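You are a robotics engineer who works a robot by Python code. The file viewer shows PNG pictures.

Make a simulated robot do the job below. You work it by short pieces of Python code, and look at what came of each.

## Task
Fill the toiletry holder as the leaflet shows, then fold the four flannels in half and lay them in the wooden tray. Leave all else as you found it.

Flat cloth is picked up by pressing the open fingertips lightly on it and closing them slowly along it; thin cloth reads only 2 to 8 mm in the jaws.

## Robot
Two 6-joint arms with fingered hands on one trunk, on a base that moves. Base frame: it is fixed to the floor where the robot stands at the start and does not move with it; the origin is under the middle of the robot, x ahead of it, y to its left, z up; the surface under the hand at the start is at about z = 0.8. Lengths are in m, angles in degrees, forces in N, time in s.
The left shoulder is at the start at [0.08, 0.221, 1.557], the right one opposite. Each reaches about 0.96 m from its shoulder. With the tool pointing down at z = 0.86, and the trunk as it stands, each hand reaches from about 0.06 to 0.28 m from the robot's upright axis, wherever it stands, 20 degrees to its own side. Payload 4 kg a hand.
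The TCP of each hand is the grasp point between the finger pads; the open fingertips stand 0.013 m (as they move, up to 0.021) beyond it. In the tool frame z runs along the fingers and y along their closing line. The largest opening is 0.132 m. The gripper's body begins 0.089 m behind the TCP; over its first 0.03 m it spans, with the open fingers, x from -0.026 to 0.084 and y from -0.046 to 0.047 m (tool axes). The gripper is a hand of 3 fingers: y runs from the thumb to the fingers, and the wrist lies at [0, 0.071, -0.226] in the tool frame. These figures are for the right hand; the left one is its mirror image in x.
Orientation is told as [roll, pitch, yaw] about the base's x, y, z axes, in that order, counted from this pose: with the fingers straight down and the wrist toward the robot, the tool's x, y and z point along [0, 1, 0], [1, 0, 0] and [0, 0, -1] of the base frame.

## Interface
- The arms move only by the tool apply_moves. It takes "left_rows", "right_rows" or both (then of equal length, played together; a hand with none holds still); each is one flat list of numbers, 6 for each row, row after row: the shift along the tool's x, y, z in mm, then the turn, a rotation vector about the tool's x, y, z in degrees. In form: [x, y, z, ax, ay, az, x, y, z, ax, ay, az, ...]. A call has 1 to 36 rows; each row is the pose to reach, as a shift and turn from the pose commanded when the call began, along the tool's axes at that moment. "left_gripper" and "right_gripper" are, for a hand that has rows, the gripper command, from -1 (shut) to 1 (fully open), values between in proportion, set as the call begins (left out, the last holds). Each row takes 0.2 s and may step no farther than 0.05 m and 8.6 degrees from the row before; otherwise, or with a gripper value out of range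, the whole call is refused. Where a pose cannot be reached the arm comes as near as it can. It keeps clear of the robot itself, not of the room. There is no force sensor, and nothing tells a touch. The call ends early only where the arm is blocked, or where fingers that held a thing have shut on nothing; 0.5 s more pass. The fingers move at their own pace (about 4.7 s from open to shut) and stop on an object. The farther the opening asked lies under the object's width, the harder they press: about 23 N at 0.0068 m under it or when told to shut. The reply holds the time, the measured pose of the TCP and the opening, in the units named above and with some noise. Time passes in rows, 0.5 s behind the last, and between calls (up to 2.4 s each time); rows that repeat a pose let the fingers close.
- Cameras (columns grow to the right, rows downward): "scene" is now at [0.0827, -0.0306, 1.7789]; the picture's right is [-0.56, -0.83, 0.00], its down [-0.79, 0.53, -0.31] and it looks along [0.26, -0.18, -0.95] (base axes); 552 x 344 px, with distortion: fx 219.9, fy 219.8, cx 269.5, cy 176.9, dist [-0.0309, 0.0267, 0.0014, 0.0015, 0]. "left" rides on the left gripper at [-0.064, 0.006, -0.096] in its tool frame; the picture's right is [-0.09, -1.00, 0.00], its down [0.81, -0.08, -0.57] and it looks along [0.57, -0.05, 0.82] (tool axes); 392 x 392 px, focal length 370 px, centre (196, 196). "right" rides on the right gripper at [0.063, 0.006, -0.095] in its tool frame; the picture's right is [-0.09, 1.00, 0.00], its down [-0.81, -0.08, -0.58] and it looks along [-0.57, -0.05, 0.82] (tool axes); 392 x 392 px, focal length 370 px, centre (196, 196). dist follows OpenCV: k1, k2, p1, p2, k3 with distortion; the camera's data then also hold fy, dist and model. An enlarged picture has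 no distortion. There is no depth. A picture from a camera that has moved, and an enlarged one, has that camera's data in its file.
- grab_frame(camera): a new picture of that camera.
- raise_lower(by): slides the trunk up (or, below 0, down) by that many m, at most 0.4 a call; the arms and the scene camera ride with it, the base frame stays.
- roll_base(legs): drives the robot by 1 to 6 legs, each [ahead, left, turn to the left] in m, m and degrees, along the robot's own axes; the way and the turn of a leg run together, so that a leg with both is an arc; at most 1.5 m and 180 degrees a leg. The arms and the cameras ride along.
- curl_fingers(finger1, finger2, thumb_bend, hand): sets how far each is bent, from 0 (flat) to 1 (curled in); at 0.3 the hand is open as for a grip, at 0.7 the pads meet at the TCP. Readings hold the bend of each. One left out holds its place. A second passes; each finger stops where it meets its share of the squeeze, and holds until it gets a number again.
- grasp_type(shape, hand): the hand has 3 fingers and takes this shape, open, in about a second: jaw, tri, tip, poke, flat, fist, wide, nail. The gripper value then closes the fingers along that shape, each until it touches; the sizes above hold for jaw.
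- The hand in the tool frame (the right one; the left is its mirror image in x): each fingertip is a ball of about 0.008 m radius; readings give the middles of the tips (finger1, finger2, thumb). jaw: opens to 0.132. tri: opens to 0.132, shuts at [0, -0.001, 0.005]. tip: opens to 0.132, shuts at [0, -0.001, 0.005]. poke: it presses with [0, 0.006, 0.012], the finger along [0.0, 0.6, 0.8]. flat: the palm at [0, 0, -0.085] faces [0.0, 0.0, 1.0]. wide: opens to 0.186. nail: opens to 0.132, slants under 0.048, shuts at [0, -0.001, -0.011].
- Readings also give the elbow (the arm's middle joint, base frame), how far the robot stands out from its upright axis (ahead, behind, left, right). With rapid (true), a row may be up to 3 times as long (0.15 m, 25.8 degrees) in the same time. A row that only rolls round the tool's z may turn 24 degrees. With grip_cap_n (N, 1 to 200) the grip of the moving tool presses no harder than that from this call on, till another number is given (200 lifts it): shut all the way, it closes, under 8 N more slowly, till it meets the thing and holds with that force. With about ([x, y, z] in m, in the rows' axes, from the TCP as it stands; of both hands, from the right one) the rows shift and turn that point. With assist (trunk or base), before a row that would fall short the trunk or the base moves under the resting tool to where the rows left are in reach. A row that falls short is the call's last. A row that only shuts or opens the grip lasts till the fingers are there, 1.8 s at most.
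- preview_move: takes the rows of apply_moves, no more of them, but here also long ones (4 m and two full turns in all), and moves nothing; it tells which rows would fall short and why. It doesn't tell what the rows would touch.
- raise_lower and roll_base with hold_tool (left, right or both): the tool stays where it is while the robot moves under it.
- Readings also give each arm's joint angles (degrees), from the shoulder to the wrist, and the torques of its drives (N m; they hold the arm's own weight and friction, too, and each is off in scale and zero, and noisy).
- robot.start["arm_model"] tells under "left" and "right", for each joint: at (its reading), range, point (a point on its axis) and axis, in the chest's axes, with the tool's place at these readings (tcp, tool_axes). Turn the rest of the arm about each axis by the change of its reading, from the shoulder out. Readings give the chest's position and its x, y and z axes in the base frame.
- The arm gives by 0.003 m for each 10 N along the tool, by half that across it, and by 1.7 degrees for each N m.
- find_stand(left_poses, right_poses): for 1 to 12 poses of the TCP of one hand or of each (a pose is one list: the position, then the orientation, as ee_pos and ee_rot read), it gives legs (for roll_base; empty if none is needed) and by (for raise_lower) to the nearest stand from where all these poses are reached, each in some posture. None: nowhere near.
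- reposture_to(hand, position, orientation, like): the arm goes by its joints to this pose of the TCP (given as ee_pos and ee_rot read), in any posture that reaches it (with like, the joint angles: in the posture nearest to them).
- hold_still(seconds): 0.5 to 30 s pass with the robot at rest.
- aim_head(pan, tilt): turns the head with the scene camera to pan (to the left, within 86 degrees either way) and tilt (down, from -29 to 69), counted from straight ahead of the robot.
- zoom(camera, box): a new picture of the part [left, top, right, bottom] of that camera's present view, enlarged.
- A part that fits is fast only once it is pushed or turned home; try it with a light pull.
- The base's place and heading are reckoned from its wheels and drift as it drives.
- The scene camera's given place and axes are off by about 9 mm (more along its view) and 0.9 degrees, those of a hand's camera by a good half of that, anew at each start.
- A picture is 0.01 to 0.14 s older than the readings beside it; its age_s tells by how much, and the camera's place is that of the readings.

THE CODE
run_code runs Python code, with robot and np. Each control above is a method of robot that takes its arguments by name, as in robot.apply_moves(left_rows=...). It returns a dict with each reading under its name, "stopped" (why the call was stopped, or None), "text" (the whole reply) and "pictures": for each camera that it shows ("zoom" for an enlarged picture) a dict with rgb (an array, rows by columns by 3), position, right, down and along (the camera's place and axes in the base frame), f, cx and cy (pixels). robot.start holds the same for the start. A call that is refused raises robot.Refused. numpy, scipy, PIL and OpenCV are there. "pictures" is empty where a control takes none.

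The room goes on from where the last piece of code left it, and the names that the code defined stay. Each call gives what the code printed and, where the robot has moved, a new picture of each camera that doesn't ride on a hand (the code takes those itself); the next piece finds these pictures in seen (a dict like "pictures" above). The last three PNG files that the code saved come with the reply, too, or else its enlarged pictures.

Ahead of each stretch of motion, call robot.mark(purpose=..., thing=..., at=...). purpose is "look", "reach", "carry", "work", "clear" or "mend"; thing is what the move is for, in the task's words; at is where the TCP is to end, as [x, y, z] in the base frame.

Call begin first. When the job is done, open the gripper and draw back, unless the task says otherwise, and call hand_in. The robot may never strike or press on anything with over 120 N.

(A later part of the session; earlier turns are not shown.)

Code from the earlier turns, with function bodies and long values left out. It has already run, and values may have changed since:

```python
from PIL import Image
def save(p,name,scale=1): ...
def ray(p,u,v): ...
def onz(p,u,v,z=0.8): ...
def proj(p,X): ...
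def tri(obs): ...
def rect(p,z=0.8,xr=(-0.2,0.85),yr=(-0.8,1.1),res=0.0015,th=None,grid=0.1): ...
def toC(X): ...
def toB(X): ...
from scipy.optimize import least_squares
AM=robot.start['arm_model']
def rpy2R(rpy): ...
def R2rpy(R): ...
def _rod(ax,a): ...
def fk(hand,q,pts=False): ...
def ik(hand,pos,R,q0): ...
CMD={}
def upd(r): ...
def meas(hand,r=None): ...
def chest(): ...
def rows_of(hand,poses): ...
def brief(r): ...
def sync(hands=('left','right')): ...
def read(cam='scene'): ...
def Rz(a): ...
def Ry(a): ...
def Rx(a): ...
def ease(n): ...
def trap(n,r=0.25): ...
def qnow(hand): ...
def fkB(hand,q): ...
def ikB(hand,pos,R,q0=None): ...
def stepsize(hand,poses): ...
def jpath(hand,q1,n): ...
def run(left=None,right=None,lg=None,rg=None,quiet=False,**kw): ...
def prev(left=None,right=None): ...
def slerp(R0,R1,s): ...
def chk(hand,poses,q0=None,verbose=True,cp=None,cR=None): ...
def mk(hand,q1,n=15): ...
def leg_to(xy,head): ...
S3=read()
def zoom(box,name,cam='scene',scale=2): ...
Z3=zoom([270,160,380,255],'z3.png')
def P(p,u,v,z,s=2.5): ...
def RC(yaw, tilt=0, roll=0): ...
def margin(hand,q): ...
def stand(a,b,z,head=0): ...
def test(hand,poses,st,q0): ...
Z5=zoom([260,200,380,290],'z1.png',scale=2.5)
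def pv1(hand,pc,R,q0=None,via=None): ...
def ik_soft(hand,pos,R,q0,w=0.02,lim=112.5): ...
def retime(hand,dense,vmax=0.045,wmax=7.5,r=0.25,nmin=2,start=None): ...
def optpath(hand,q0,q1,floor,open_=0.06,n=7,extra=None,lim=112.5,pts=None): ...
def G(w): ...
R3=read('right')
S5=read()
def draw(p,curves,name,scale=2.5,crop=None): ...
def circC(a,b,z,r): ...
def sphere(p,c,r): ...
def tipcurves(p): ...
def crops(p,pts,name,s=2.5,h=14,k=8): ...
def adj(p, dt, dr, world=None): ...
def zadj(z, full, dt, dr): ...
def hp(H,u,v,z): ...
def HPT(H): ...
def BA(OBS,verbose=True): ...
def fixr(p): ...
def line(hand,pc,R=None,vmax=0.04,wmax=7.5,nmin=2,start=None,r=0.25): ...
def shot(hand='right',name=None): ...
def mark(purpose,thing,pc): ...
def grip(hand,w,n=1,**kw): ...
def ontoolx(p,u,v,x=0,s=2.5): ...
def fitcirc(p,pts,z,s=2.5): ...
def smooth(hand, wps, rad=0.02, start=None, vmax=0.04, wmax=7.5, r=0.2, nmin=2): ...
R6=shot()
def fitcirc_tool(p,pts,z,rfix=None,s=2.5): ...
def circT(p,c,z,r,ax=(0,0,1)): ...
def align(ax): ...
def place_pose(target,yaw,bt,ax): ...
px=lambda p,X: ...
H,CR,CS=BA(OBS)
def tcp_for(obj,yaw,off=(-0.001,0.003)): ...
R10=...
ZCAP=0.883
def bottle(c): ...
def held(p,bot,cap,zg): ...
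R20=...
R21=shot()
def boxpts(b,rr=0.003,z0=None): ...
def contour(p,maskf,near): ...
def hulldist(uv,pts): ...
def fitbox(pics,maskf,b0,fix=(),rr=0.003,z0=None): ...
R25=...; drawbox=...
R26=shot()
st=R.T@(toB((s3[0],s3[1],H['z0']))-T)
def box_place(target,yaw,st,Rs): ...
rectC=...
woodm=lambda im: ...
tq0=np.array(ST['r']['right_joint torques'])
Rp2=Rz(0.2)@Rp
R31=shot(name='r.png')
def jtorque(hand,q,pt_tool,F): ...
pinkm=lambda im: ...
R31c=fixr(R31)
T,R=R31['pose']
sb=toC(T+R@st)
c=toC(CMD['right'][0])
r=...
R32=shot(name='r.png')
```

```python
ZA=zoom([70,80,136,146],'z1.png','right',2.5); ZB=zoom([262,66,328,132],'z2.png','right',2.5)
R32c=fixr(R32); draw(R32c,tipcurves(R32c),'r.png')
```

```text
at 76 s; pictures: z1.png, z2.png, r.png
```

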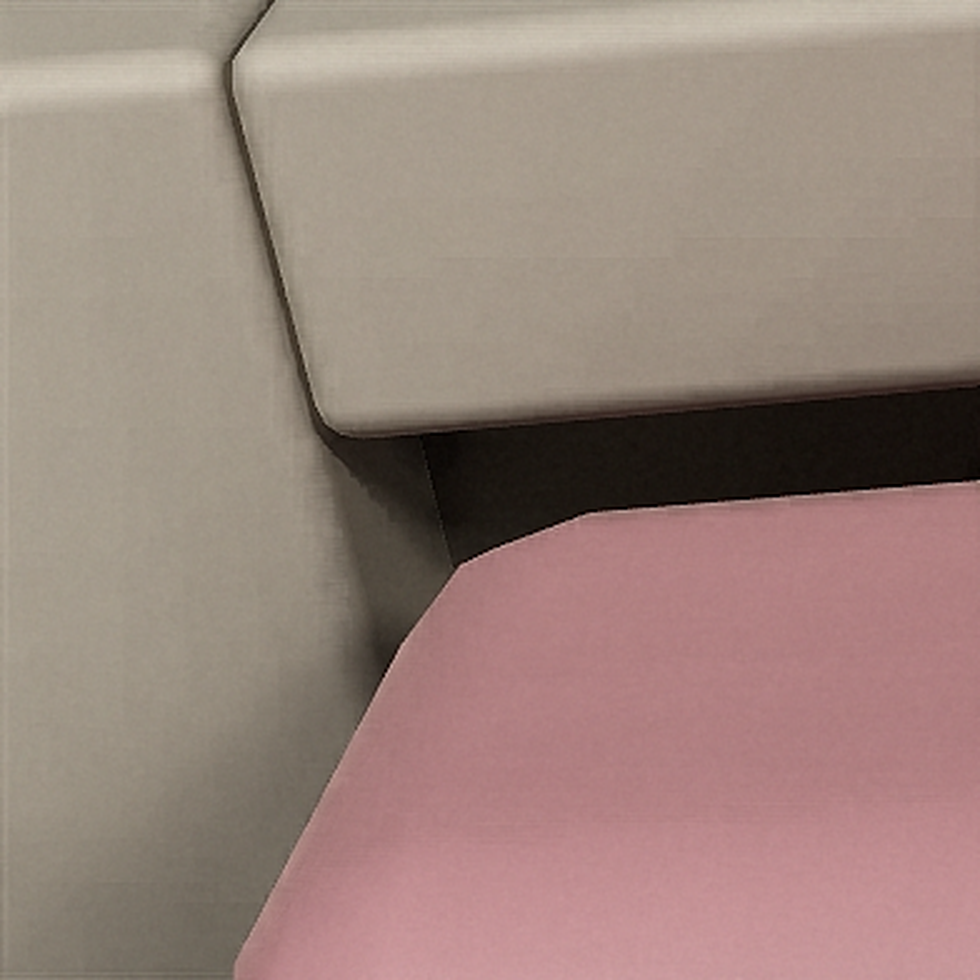

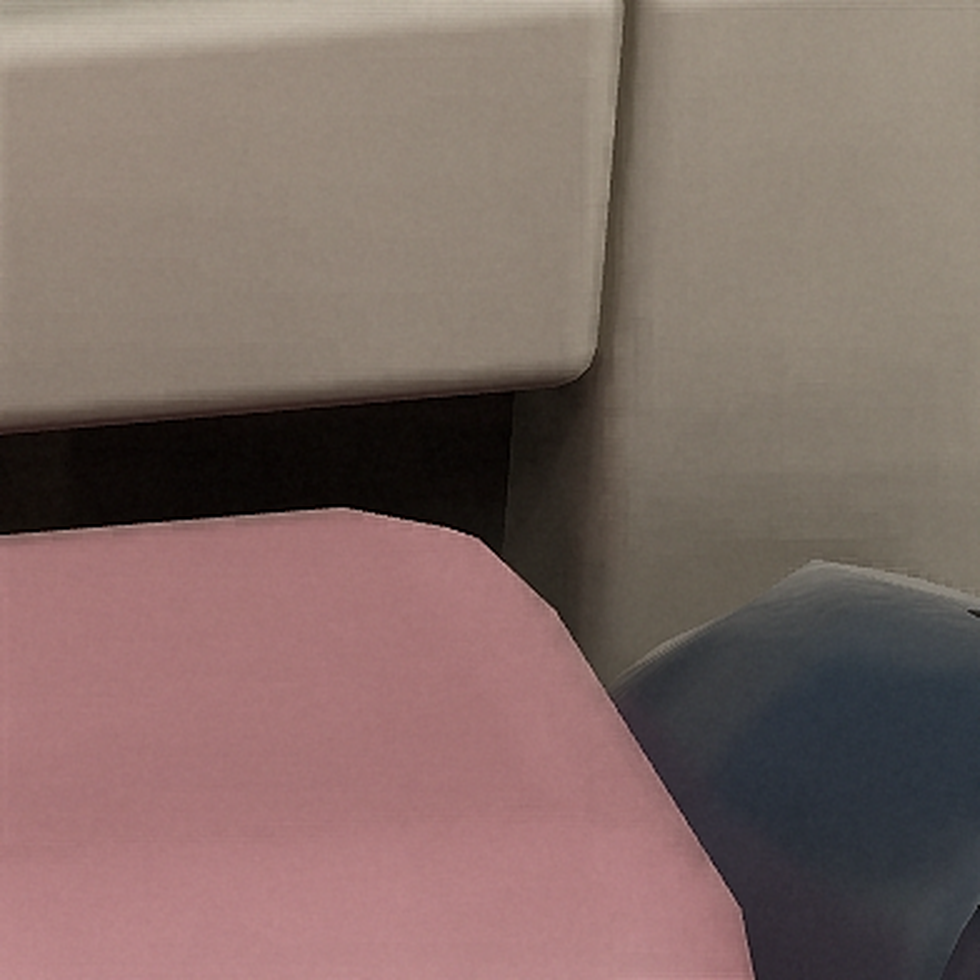

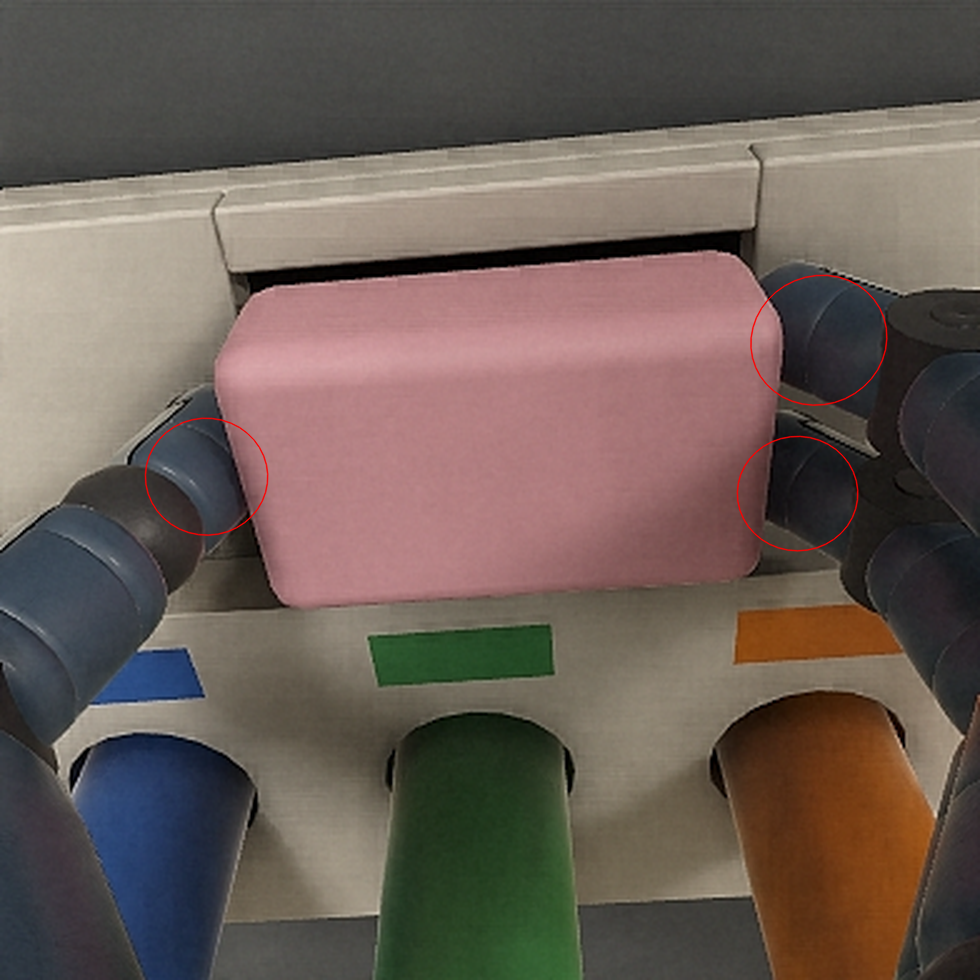

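```python
c=toC(CMD['right'][0]); m=toC(meas('right')[0])
mark('clear','soap',(m[0],m[1],0.836))
r=run(right=[(toB((c[0]+0.0006,c[1],0.8345)),Rp2),(toB((c[0]+0.0008,c[1],0.8358)),Rp2)],quiet=True)
r=grip('right',0.078); R33=shot(name='r.png')
```

```text
t=78.4 stopped=None
 left C=[0.475  0.2905 0.9416] rot=[0.0, 0.2, -22.4] w=0.1319 q=[0.0, 39.4, 0.0, 36.1, 0.0, -115.5, 0.0]
 right C=[ 0.2384 -0.1211  0.836 ] rot=[-0.2, -0.3, 69.0] w=0.0768 q=[-19.6, -10.0, 0.0, 86.2, -37.4, -90.4, -67.1]
 base [-0.0882, 0.1124, -22.3] chest z 1.557
  err right [0.2 0.3 0.2] mm 0.2 deg
at 78 s; pictures: scene, r.png
```

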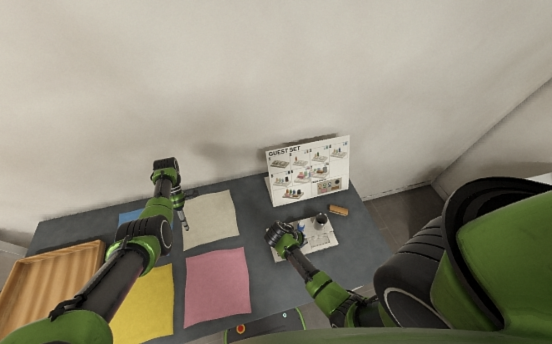

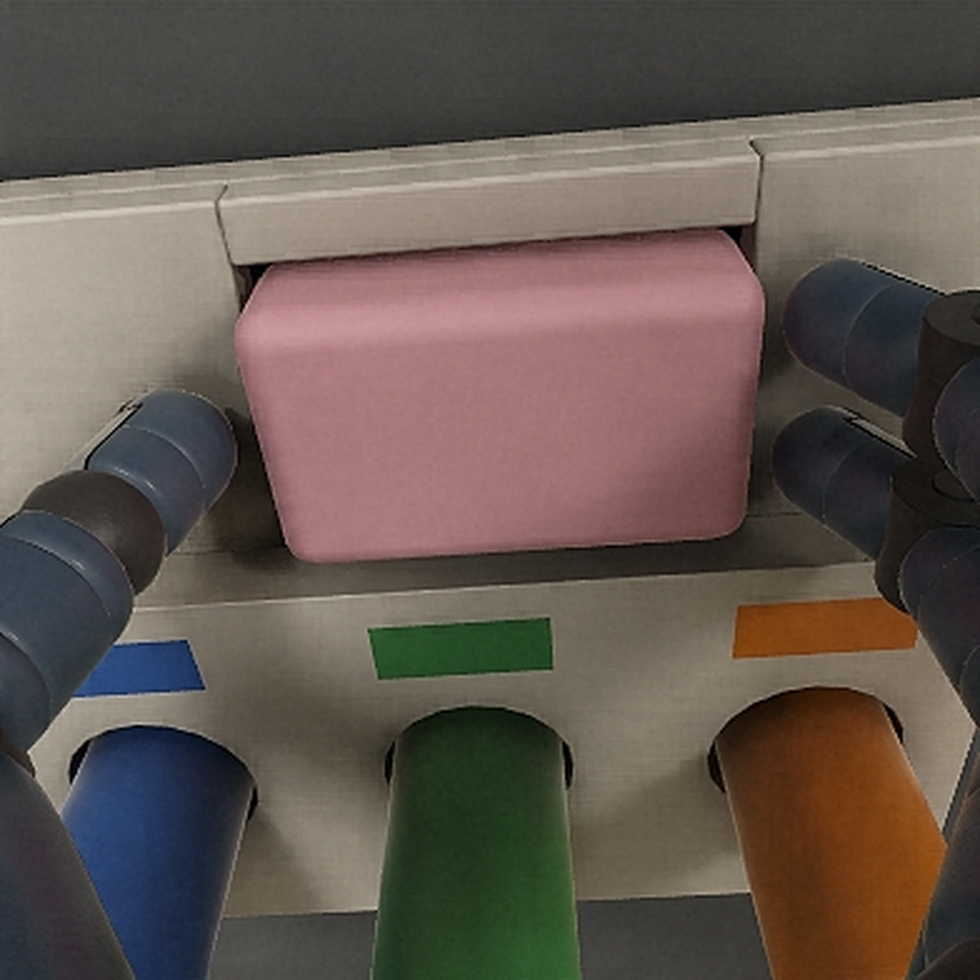

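```python
DZ=0.0086
Mt=R33['pose'][1].T@np.stack([R33['right'],R33['down'],R33['along']],1)   # camera axes in the tool frame
CR=CR.copy(); CR[:3]+=Mt.T@np.array([0,0,-DZ]); print(CR)
for k in ('z0','zl','zt'): H[k]+=DZ
H0=dict(H); ZCAP+=DZ
R33c=fixr(R33); draw(R33c,tipcurves(R33c),'r.png')
for zz in (H['z0']+0.012,H['z0']+0.020): print(zz,fitbox([R33c],pinkm,[0.24,-0.121,90.6,0.069,0.042,0.024],fix=(3,4,5),z0=zz,rr=0.004))
R3c=fixr(R3); Z5c=zadj(Z5,S5,CS[:3],CS[3:]); Z3c=zadj(Z3,S3,CS[:3],CS[3:])
for hh in (0.018,0.022,0.026): print(hh,[P(R3c,u,v,H['z0']+hh) for u,v in [(434,795),(657,788),(654,829),(440,837)]])
print([P(R3c,u,v,H['z0']) for u,v in [(442,746),(640,739)]])
ZC_=zoom([315,192,365,226],'z1.png','scene',2)
```

```text
[-0.0011  0.0053 -0.014   0.0024 -0.0043 -0.0046]
[ 0.2396 -0.1206 90.3048  0.069   0.042   0.024 ] median resid 0.77
0.8131651859721934 [ 0.2396 -0.1206 90.3048  0.069   0.042   0.024 ]
[ 0.2352 -0.1225 95.7706  0.069   0.042   0.024 ] median resid 4.82
0.8211651859721935 [ 0.2352 -0.1225 95.7706  0.069   0.042   0.024 ]
0.018 [array([ 0.3404, -0.4525,  0.8192]), array([ 0.3895, -0.375 ,  0.8192]), array([ 0.4129, -0.3896,  0.8192]), array([ 0.3647, -0.4678,  0.8192])]
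0.022 [array([ 0.3363, -0.4491,  0.8232]), array([ 0.3845, -0.3729,  0.8232]), array([ 0.4075, -0.3873,  0.8232]), array([ 0.3602, -0.4641,  0.8232])]
0.026 [array([ 0.3321, -0.4457,  0.8272]), array([ 0.3796, -0.3708,  0.8272]), array([ 0.4022, -0.3849,  0.8272]), array([ 0.3556, -0.4605,  0.8272])]
[array([ 0.3348, -0.4451,  0.8012]), array([ 0.3792, -0.3744,  0.8012])]
at 78 s; pictures: r.png, z1.png
```

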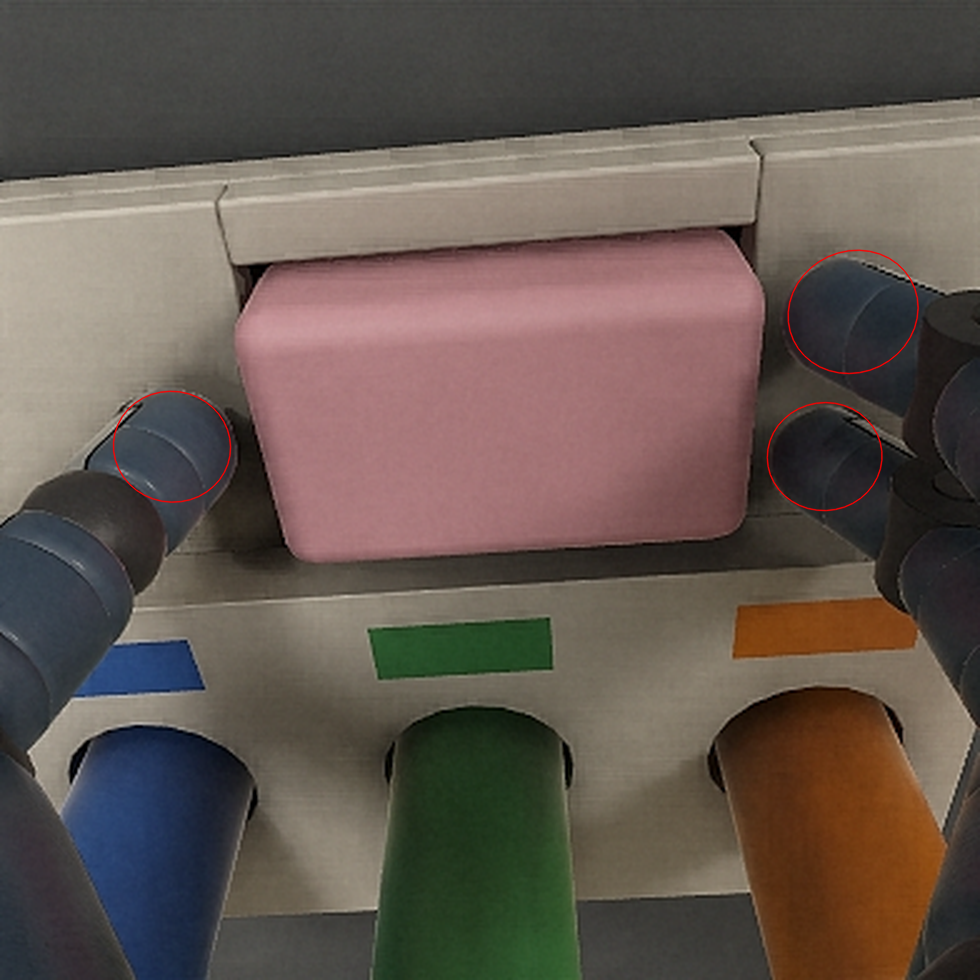

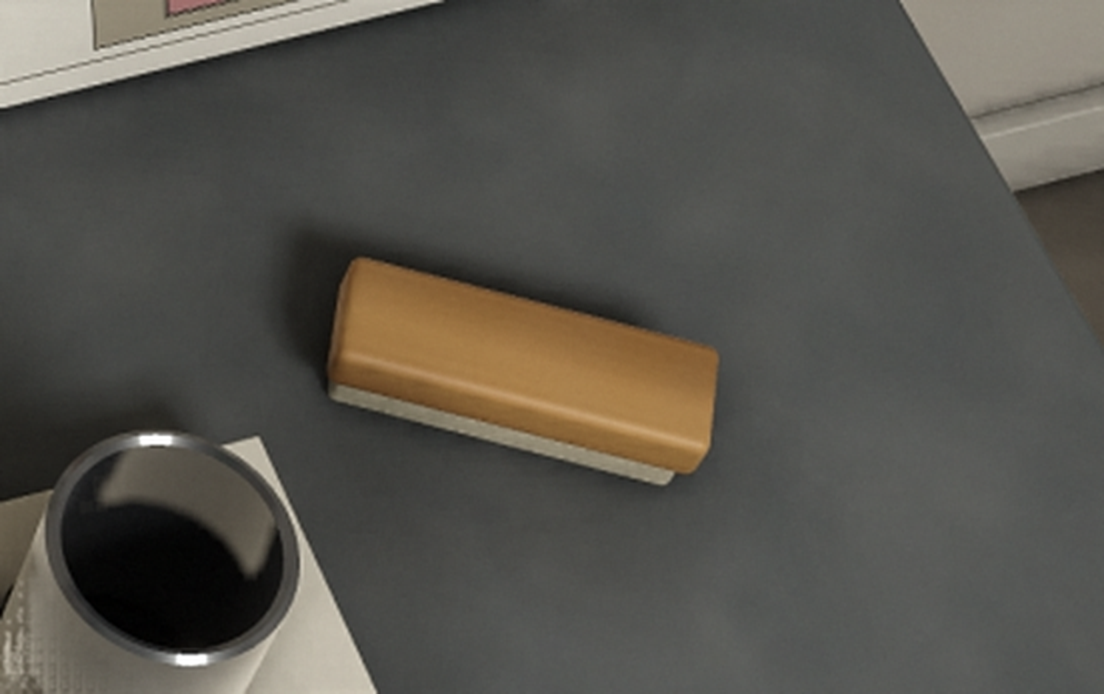

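```python
c=toC(CMD['right'][0]); tg=np.array([0.369,-0.417,0.885])
PR=smooth('right',[((c[0]-0.003,c[1],0.895),RC(90)),((0.235,-0.27,0.93),RC(78)),((tg[0]-0.005,tg[1]+0.003,0.93),RC(59)),(tg,RC(58))],rad=[0.03,0.06,0.025],vmax=0.045)
for p_,R in PR: print(toC(p_),toC(p_+R@[-0.012,0.06,0.013]),toC(p_+R@[0,-0.06,0.013]))
o,w=chk('right',PR)
```

```text
[ 0.2377 -0.1214  0.8451] [ 0.2487 -0.0612  0.8323] [ 0.2388 -0.1814  0.8319]
[ 0.2363 -0.122   0.8729] [ 0.2479 -0.0619  0.86  ] [ 0.2367 -0.182   0.8599]
[ 0.2352 -0.1502  0.9017] [ 0.2496 -0.0907  0.8887] [ 0.2327 -0.2101  0.8887]
[ 0.2351 -0.1936  0.912 ] [ 0.2531 -0.1352  0.899 ] [ 0.229  -0.2533  0.899 ]
[ 0.2372 -0.2371  0.9217] [ 0.2589 -0.1799  0.9087] [ 0.2273 -0.2963  0.9087]
[ 0.2506 -0.279   0.928 ] [ 0.2763 -0.2236  0.915 ] [ 0.2364 -0.3374  0.915 ]
[ 0.2759 -0.3156  0.93  ] [ 0.3058 -0.2623  0.917 ] [ 0.2573 -0.3727  0.917 ]
[ 0.3057 -0.3489  0.93  ] [ 0.3396 -0.298   0.917 ] [ 0.2828 -0.4043  0.917 ]
[ 0.3355 -0.3821  0.93  ] [ 0.3732 -0.334   0.917 ] [ 0.3084 -0.4357  0.917 ]
[ 0.3628 -0.4121  0.9209] [ 0.4038 -0.3667  0.9079] [ 0.332  -0.4636  0.9079]
[ 0.368  -0.4164  0.8942] [ 0.4098 -0.3717  0.8812] [ 0.3364 -0.4674  0.8812]
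[ 0.369 -0.417  0.885] [ 0.411  -0.3725  0.872 ] [ 0.3372 -0.4679  0.872 ]
right worst 0.0000 min [-19. -14.   0.  56. -40. -98. -90.] max [ 24.  21.   0. 103. -37. -85. -68.] maxstep [ 9.  7.  0. 12.  1.  4.  5.]
at 78 s; pictures: none, as the robot has not moved
```

```python
mark('reach','brush',(tg[0],tg[1],0.824))
r=run(right=PR[:2],quiet=True) if False else None
r=run(right=PR,rg=G(0.108)); R34=shot(); R34c=fixr(R34)
woodm=lambda im:(im[...,0]-im[...,2]>35)&(im[...,0]-im[...,1]>14)&(im[...,1]>im[...,2]+12)
def fitwood(pics,b0,zb,fixz=False,rr=0.003):
    C_=[contour(p,woodm,toB((b0[0],b0[1],zb+b0[5])))[::4] for p in pics]
    def f(x):
        X=boxpts(x[:6],rr,x[6]); return np.concatenate([hulldist(proj(p,X),c) for p,c in zip(pics,C_)])
    s=least_squares(f,np.r_[b0,zb],loss='cauchy',f_scale=0.7,x_scale=[.001,.001,1,.001,.001,.001,.001]); print(s.x,np.median(np.abs(f(s.x)))); return s.x
bw=fitwood([fixr(R3),R34c],[0.369,-0.417,58,0.088,0.029,0.014],H['z0']+0.011)
drawbox(R34c,bw[:6],'r.png',z0=bw[6])
```

```text
t=81.4 stopped=None
 left C=[0.4749 0.29   0.9416] rot=[0.0, 0.2, -22.4] w=0.1319 q=[0.0, 39.1, 0.0, 36.6, 0.0, -115.7, 0.0]
 right C=[ 0.3686 -0.4175  0.8851] rot=[-0.1, -0.2, 35.7] w=0.1075 q=[24.8, 20.2, 0.0, 58.3, -39.5, -85.5, -77.0]
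 base [-0.0882, 0.1124, -22.3] chest z 1.557
  err right [-0.4 -0.5  0.1] mm 0.2 deg
[ 0.3666 -0.4156 58.6331  0.0895  0.0294  0.0172  0.8116] 0.12038188904250546
at 81 s; pictures: scene, r.png
```

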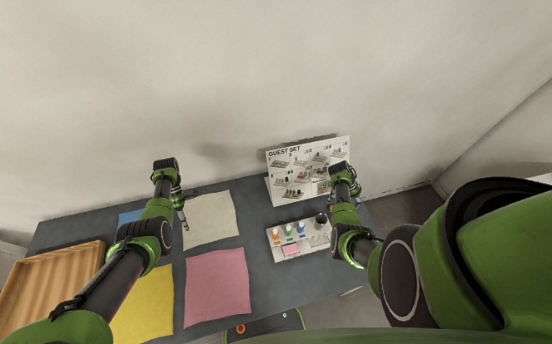

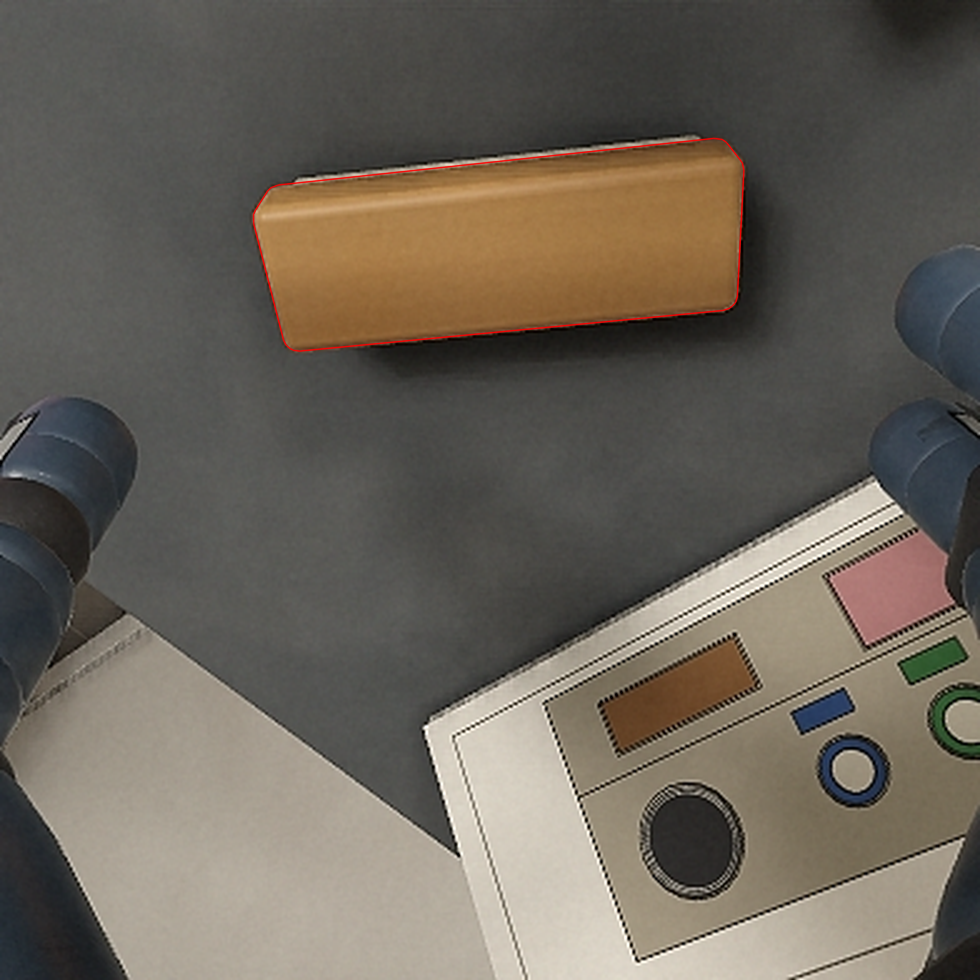

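```python
tg=np.array([bw[0]+0.0004,bw[1]+0.0003,0.8248])
r=run(right=smooth('right',[((tg[0],tg[1],0.86),RC(bw[2])),(tg,RC(bw[2]))],rad=0.01,vmax=0.025),rg=G(0.103))
R35=shot(); R35c=fixr(R35); b2=fitbox([R35c],woodm,bw[:6],fix=(3,4,5),z0=bw[6])
T,R=R35['pose']; off=R.T@(toB((b2[0],b2[1],0.82))-T); print(off)
if abs(off[0])<0.0015 and abs(off[1])<0.003:
    r=grip('right',0,grip_cap_n=12); print(r['right_fingertips'])
R36=shot(); R36c=fixr(R36); b3=fitbox([R36c],woodm,b2,fix=(3,4,5),z0=bw[6]); drawbox(R36c,b3,'r.png',z0=bw[6])
```

```text
t=83.4 stopped=None
 left C=[0.4754 0.2898 0.9416] rot=[0.0, 0.2, -22.4] w=0.1319 q=[0.0, 39.1, 0.0, 36.7, 0.0, -115.8, 0.0]
 right C=[ 0.367  -0.4151  0.8247] rot=[0.0, -0.2, 36.2] w=0.1030 q=[24.6, 26.2, 0.0, 37.7, -41.2, -74.3, -67.7]
 base [-0.0882, 0.1124, -22.3] chest z 1.557
  err right [-0.1  0.2 -0.1] mm 0.2 deg
[ 0.3664 -0.4156 58.6371  0.0895  0.0294  0.0172] median resid 0.4
[ 0.0002 -0.0008  0.0047]
t=85.0 stopped=None
 left C=[0.4753 0.2898 0.9415] rot=[0.0, 0.2, -22.4] w=0.1319 q=[0.0, 39.1, 0.0, 36.7, 0.0, -115.8, 0.0]
 right C=[ 0.3671 -0.4152  0.8249] rot=[0.0, -0.2, 36.2] w=0.0836 q=[24.6, 26.2, 0.0, 37.8, -41.2, -74.3, -67.7]
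 base [-0.0882, 0.1124, -22.3] chest z 1.557
  err right [0.1 0.2 0.1] mm 0.2 deg
[[0.012, 0.0522, 0.0048], [-0.0118, 0.0522, 0.0056], [-0.0002, -0.0495, 0.0036]]
[ 0.3677 -0.4141 59.0519  0.0895  0.0294  0.0172] median resid 0.26
at 85 s; pictures: scene, r.png
```

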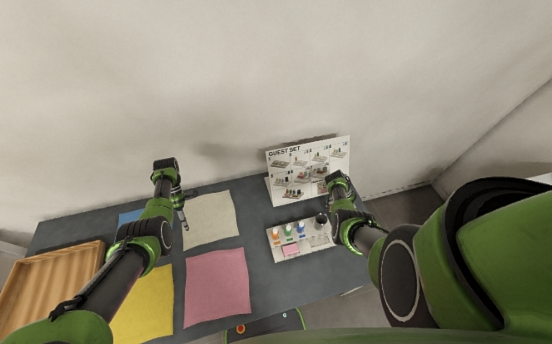

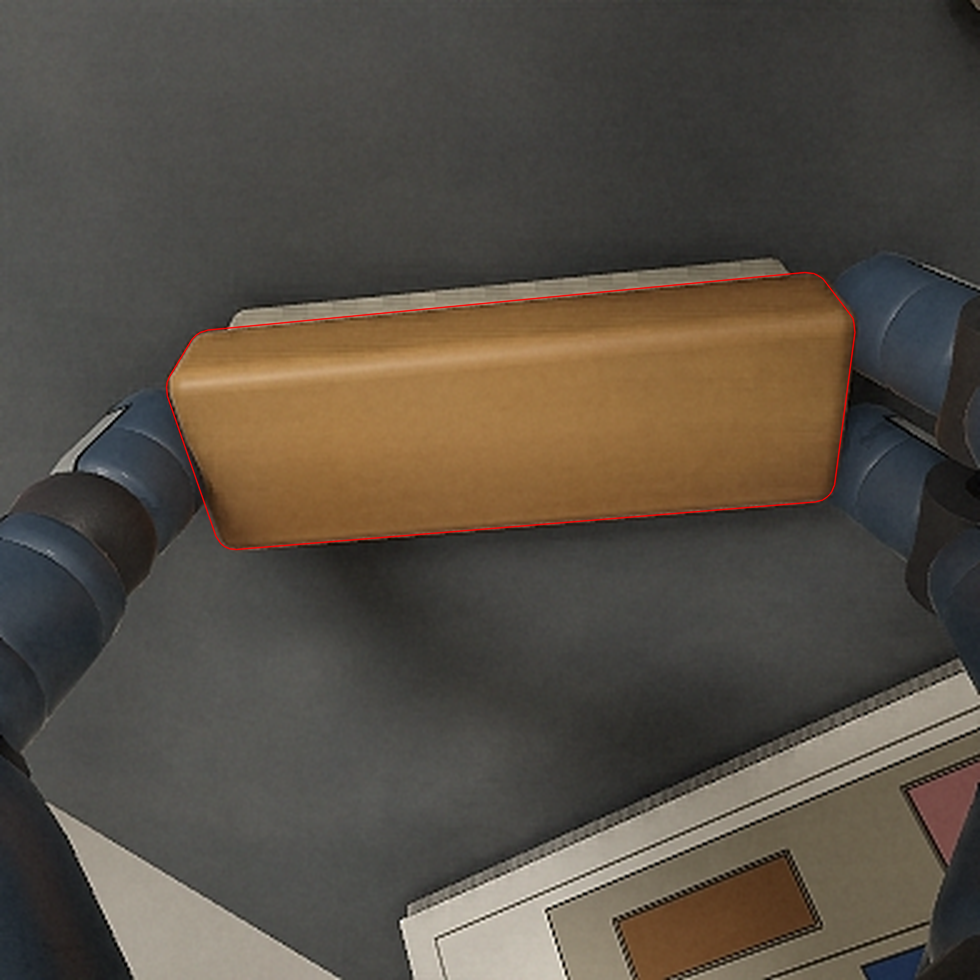

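```python
T,R=R36['pose']; st=R.T@(toB((b3[0],b3[1],H['z0']))-T); Rs=R.T@RC(b3[2]); print(st)
pk=np.array([0.2411,-0.2606])
pc,Rp=box_place((pk[0]+0.0003,pk[1]-0.0005,H['zl']+0.012),90.7,st,Rs); print(pc)
c=toC(CMD['right'][0])
PR=smooth('right',[((c[0]-0.003,c[1]-0.002,0.90),RC(60)),((0.238,-0.40,0.915),RC(80)),((pc[0]-0.002,pc[1]-0.003,0.895),Rp),(pc,Rp)],rad=[0.035,0.06,0.02],vmax=0.04)
for p_,R in PR:
    f2=toC(p_+R@[-0.012,0.056,0.005]); print(toC(p_),f2,np.round(np.hypot(f2[0]-0.3146,f2[1]+0.285)-0.028-0.01,3))
o,w=chk('right',PR)
mark('carry','brush',pc-[0,0,0.02])
if w<1e-3 and np.abs(o[:,5]).max()<113.5:
    r=run(right=PR); R37=shot(); R37c=fixr(R37)
    T,R=R37['pose']; sb=toC(T+R@st); print(sb); zb=sb[2]+bw[6]-H['z0']
    b4=fitbox([R37c],woodm,[sb[0],sb[1],90.6,*b3[3:]],fix=(3,4,5),z0=zb); drawbox(R37c,b4,'r.png',z0=zb,extra=[rectC(pk,0.092,0.0335,90.7,H['zl'])])
```

```text
[0.     0.0011 0.0237]
[ 0.2414 -0.2623  0.8574]
[ 0.3667 -0.4156  0.8336] [ 0.4059 -0.3739  0.8286] 0.089
[ 0.3656 -0.4163  0.86  ] [ 0.4045 -0.3743  0.855 ] 0.089
[ 0.3529 -0.4156  0.8948] [ 0.3901 -0.372   0.8898] 0.077
[ 0.3168 -0.4108  0.9056] [ 0.3493 -0.3637  0.9006] 0.048
[ 0.279  -0.4037  0.9098] [ 0.3063 -0.3534  0.9048] 0.031
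[ 0.2487 -0.3811  0.9107] [ 0.2704 -0.3281  0.9058] 0.024
[ 0.2388 -0.3445  0.9067] [ 0.2565 -0.29    0.9018] 0.02
[ 0.239  -0.3062  0.9011] [ 0.2539 -0.2509  0.8962] 0.032
[ 0.2396 -0.2699  0.891 ] [ 0.2519 -0.2139  0.8862] 0.057
[ 0.241  -0.263   0.8662] [ 0.2528 -0.207   0.8614] 0.062
[ 0.2414 -0.2623  0.8574] [ 0.2533 -0.2063  0.8526] 0.062
right worst 0.0000 min [   8.  -13.    0.   40.  -41.  -86. -103.] max [ 28.  26.   0.  99. -39. -76. -69.] maxstep [ 7.  8.  0. 14.  1.  5.  9.]
t=87.8 stopped=None
 left C=[0.4749 0.2903 0.9417] rot=[0.0, 0.2, -22.4] w=0.1319 q=[0.0, 39.4, 0.0, 36.2, 0.0, -115.5, 0.0]
 right C=[ 0.2407 -0.2608  0.8587] rot=[-0.2, -0.2, 67.9] w=0.0832 q=[8.1, -12.6, 0.0, 92.6, -40.5, -76.7, -89.6]
 base [-0.0882, 0.1124, -22.3] chest z 1.557
  err right [-0.8  1.5  1.3] mm 0.2 deg
[ 0.2407 -0.2596  0.835 ]
[ 0.2406 -0.2596 90.8733  0.0895  0.0294  0.0172] median resid 0.2
at 88 s; pictures: scene, r.png
```

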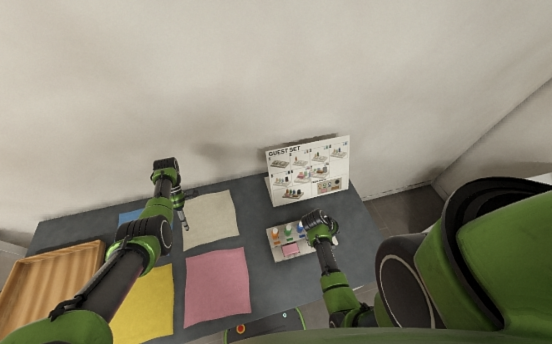

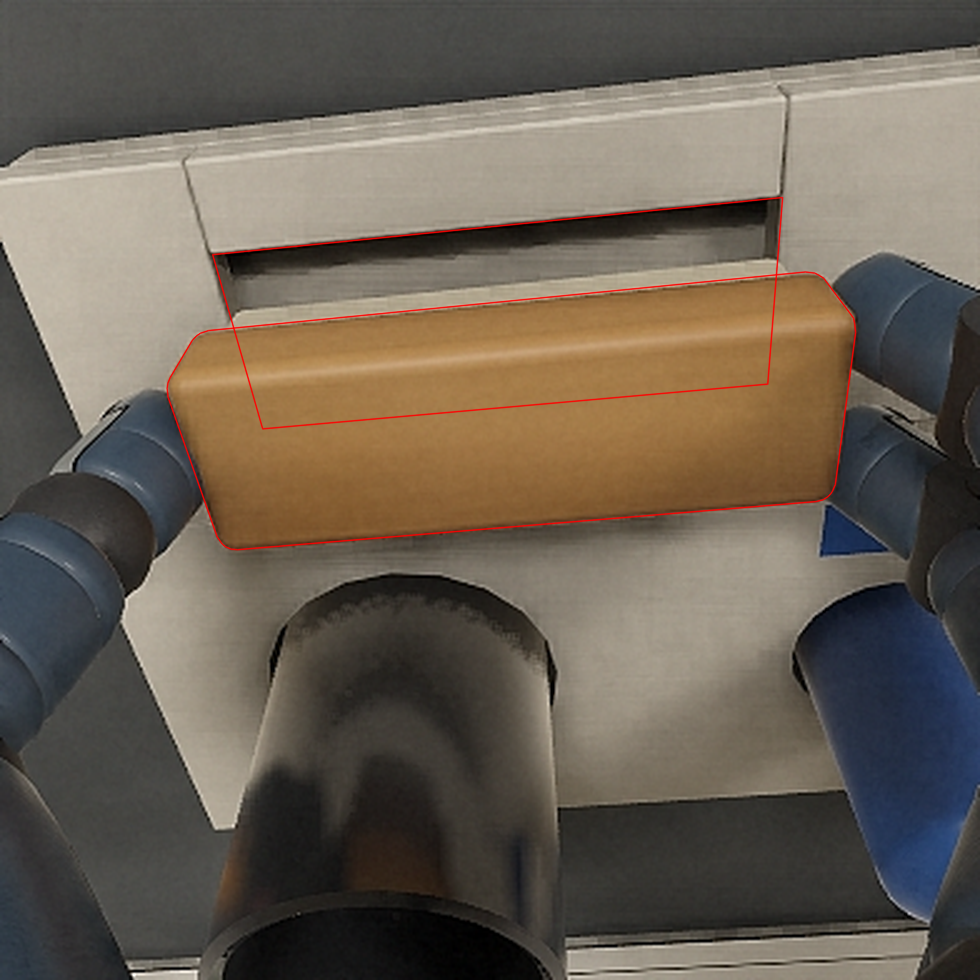

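```python
c=toC(CMD['right'][0])
r=run(right=line('right',(c[0],c[1],0.8372),Rp,vmax=0.007)); R38=shot(name='r.png')
```

```text
t=89.8 stopped=None
 left C=[0.475  0.2902 0.9416] rot=[0.0, 0.2, -22.4] w=0.1319 q=[0.0, 39.4, 0.0, 36.1, 0.0, -115.5, 0.0]
 right C=[ 0.2406 -0.262   0.8374] rot=[-0.2, -0.3, 67.9] w=0.0832 q=[8.3, -11.6, 0.0, 87.9, -41.1, -73.9, -87.4]
 base [-0.0882, 0.1124, -22.3] chest z 1.557
  err right [-0.8  0.3  0.2] mm 0.2 deg
at 90 s; pictures: scene, r.png
```

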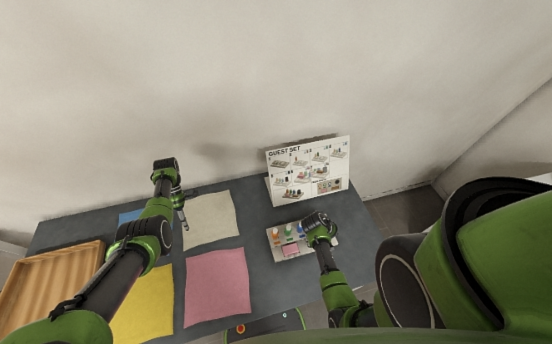

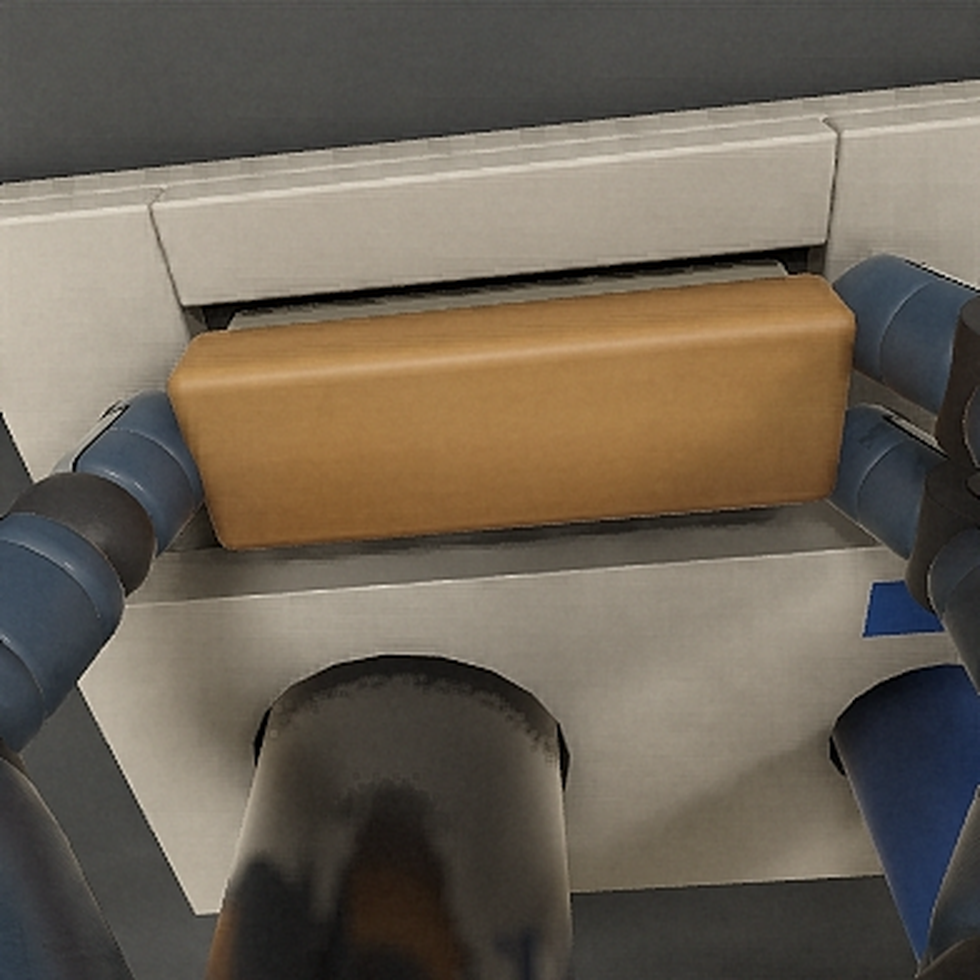

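```python
mark('clear','brush',(0.22,-0.262,0.94))
r=grip('right',0.097,quiet=True)
c=toC(CMD['right'][0])
r=run(right=smooth('right',[((c[0]-0.002,c[1],0.885),RC(90)),((0.22,-0.25,0.945),RC(90))],rad=0.02,vmax=0.035))
R39=shot(name='r.png'); L1=shot('left','l.png'); S6=read(); Image.fromarray(rect(zadj(S6,S6,CS[:3],CS[3:]),xr=(0,0.75),yr=(-0.1,1.15),res=0.001)).save('b.png')
```

```text
t=92.6 stopped=None
 left C=[0.475  0.2904 0.9417] rot=[0.0, 0.2, -22.4] w=0.1319 q=[0.0, 39.5, 0.0, 35.9, 0.0, -115.4, 0.0]
 right C=[ 0.2195 -0.2497  0.9451] rot=[-0.2, -0.2, 67.8] w=0.0986 q=[6.3, -18.2, 0.0, 111.7, -39.5, -88.3, -97.0]
 base [-0.0882, 0.1124, -22.3] chest z 1.557
  err right [-0.5  0.3  0.1] mm 0.3 deg
at 93 s; pictures: scene, r.png, l.png, b.png
```

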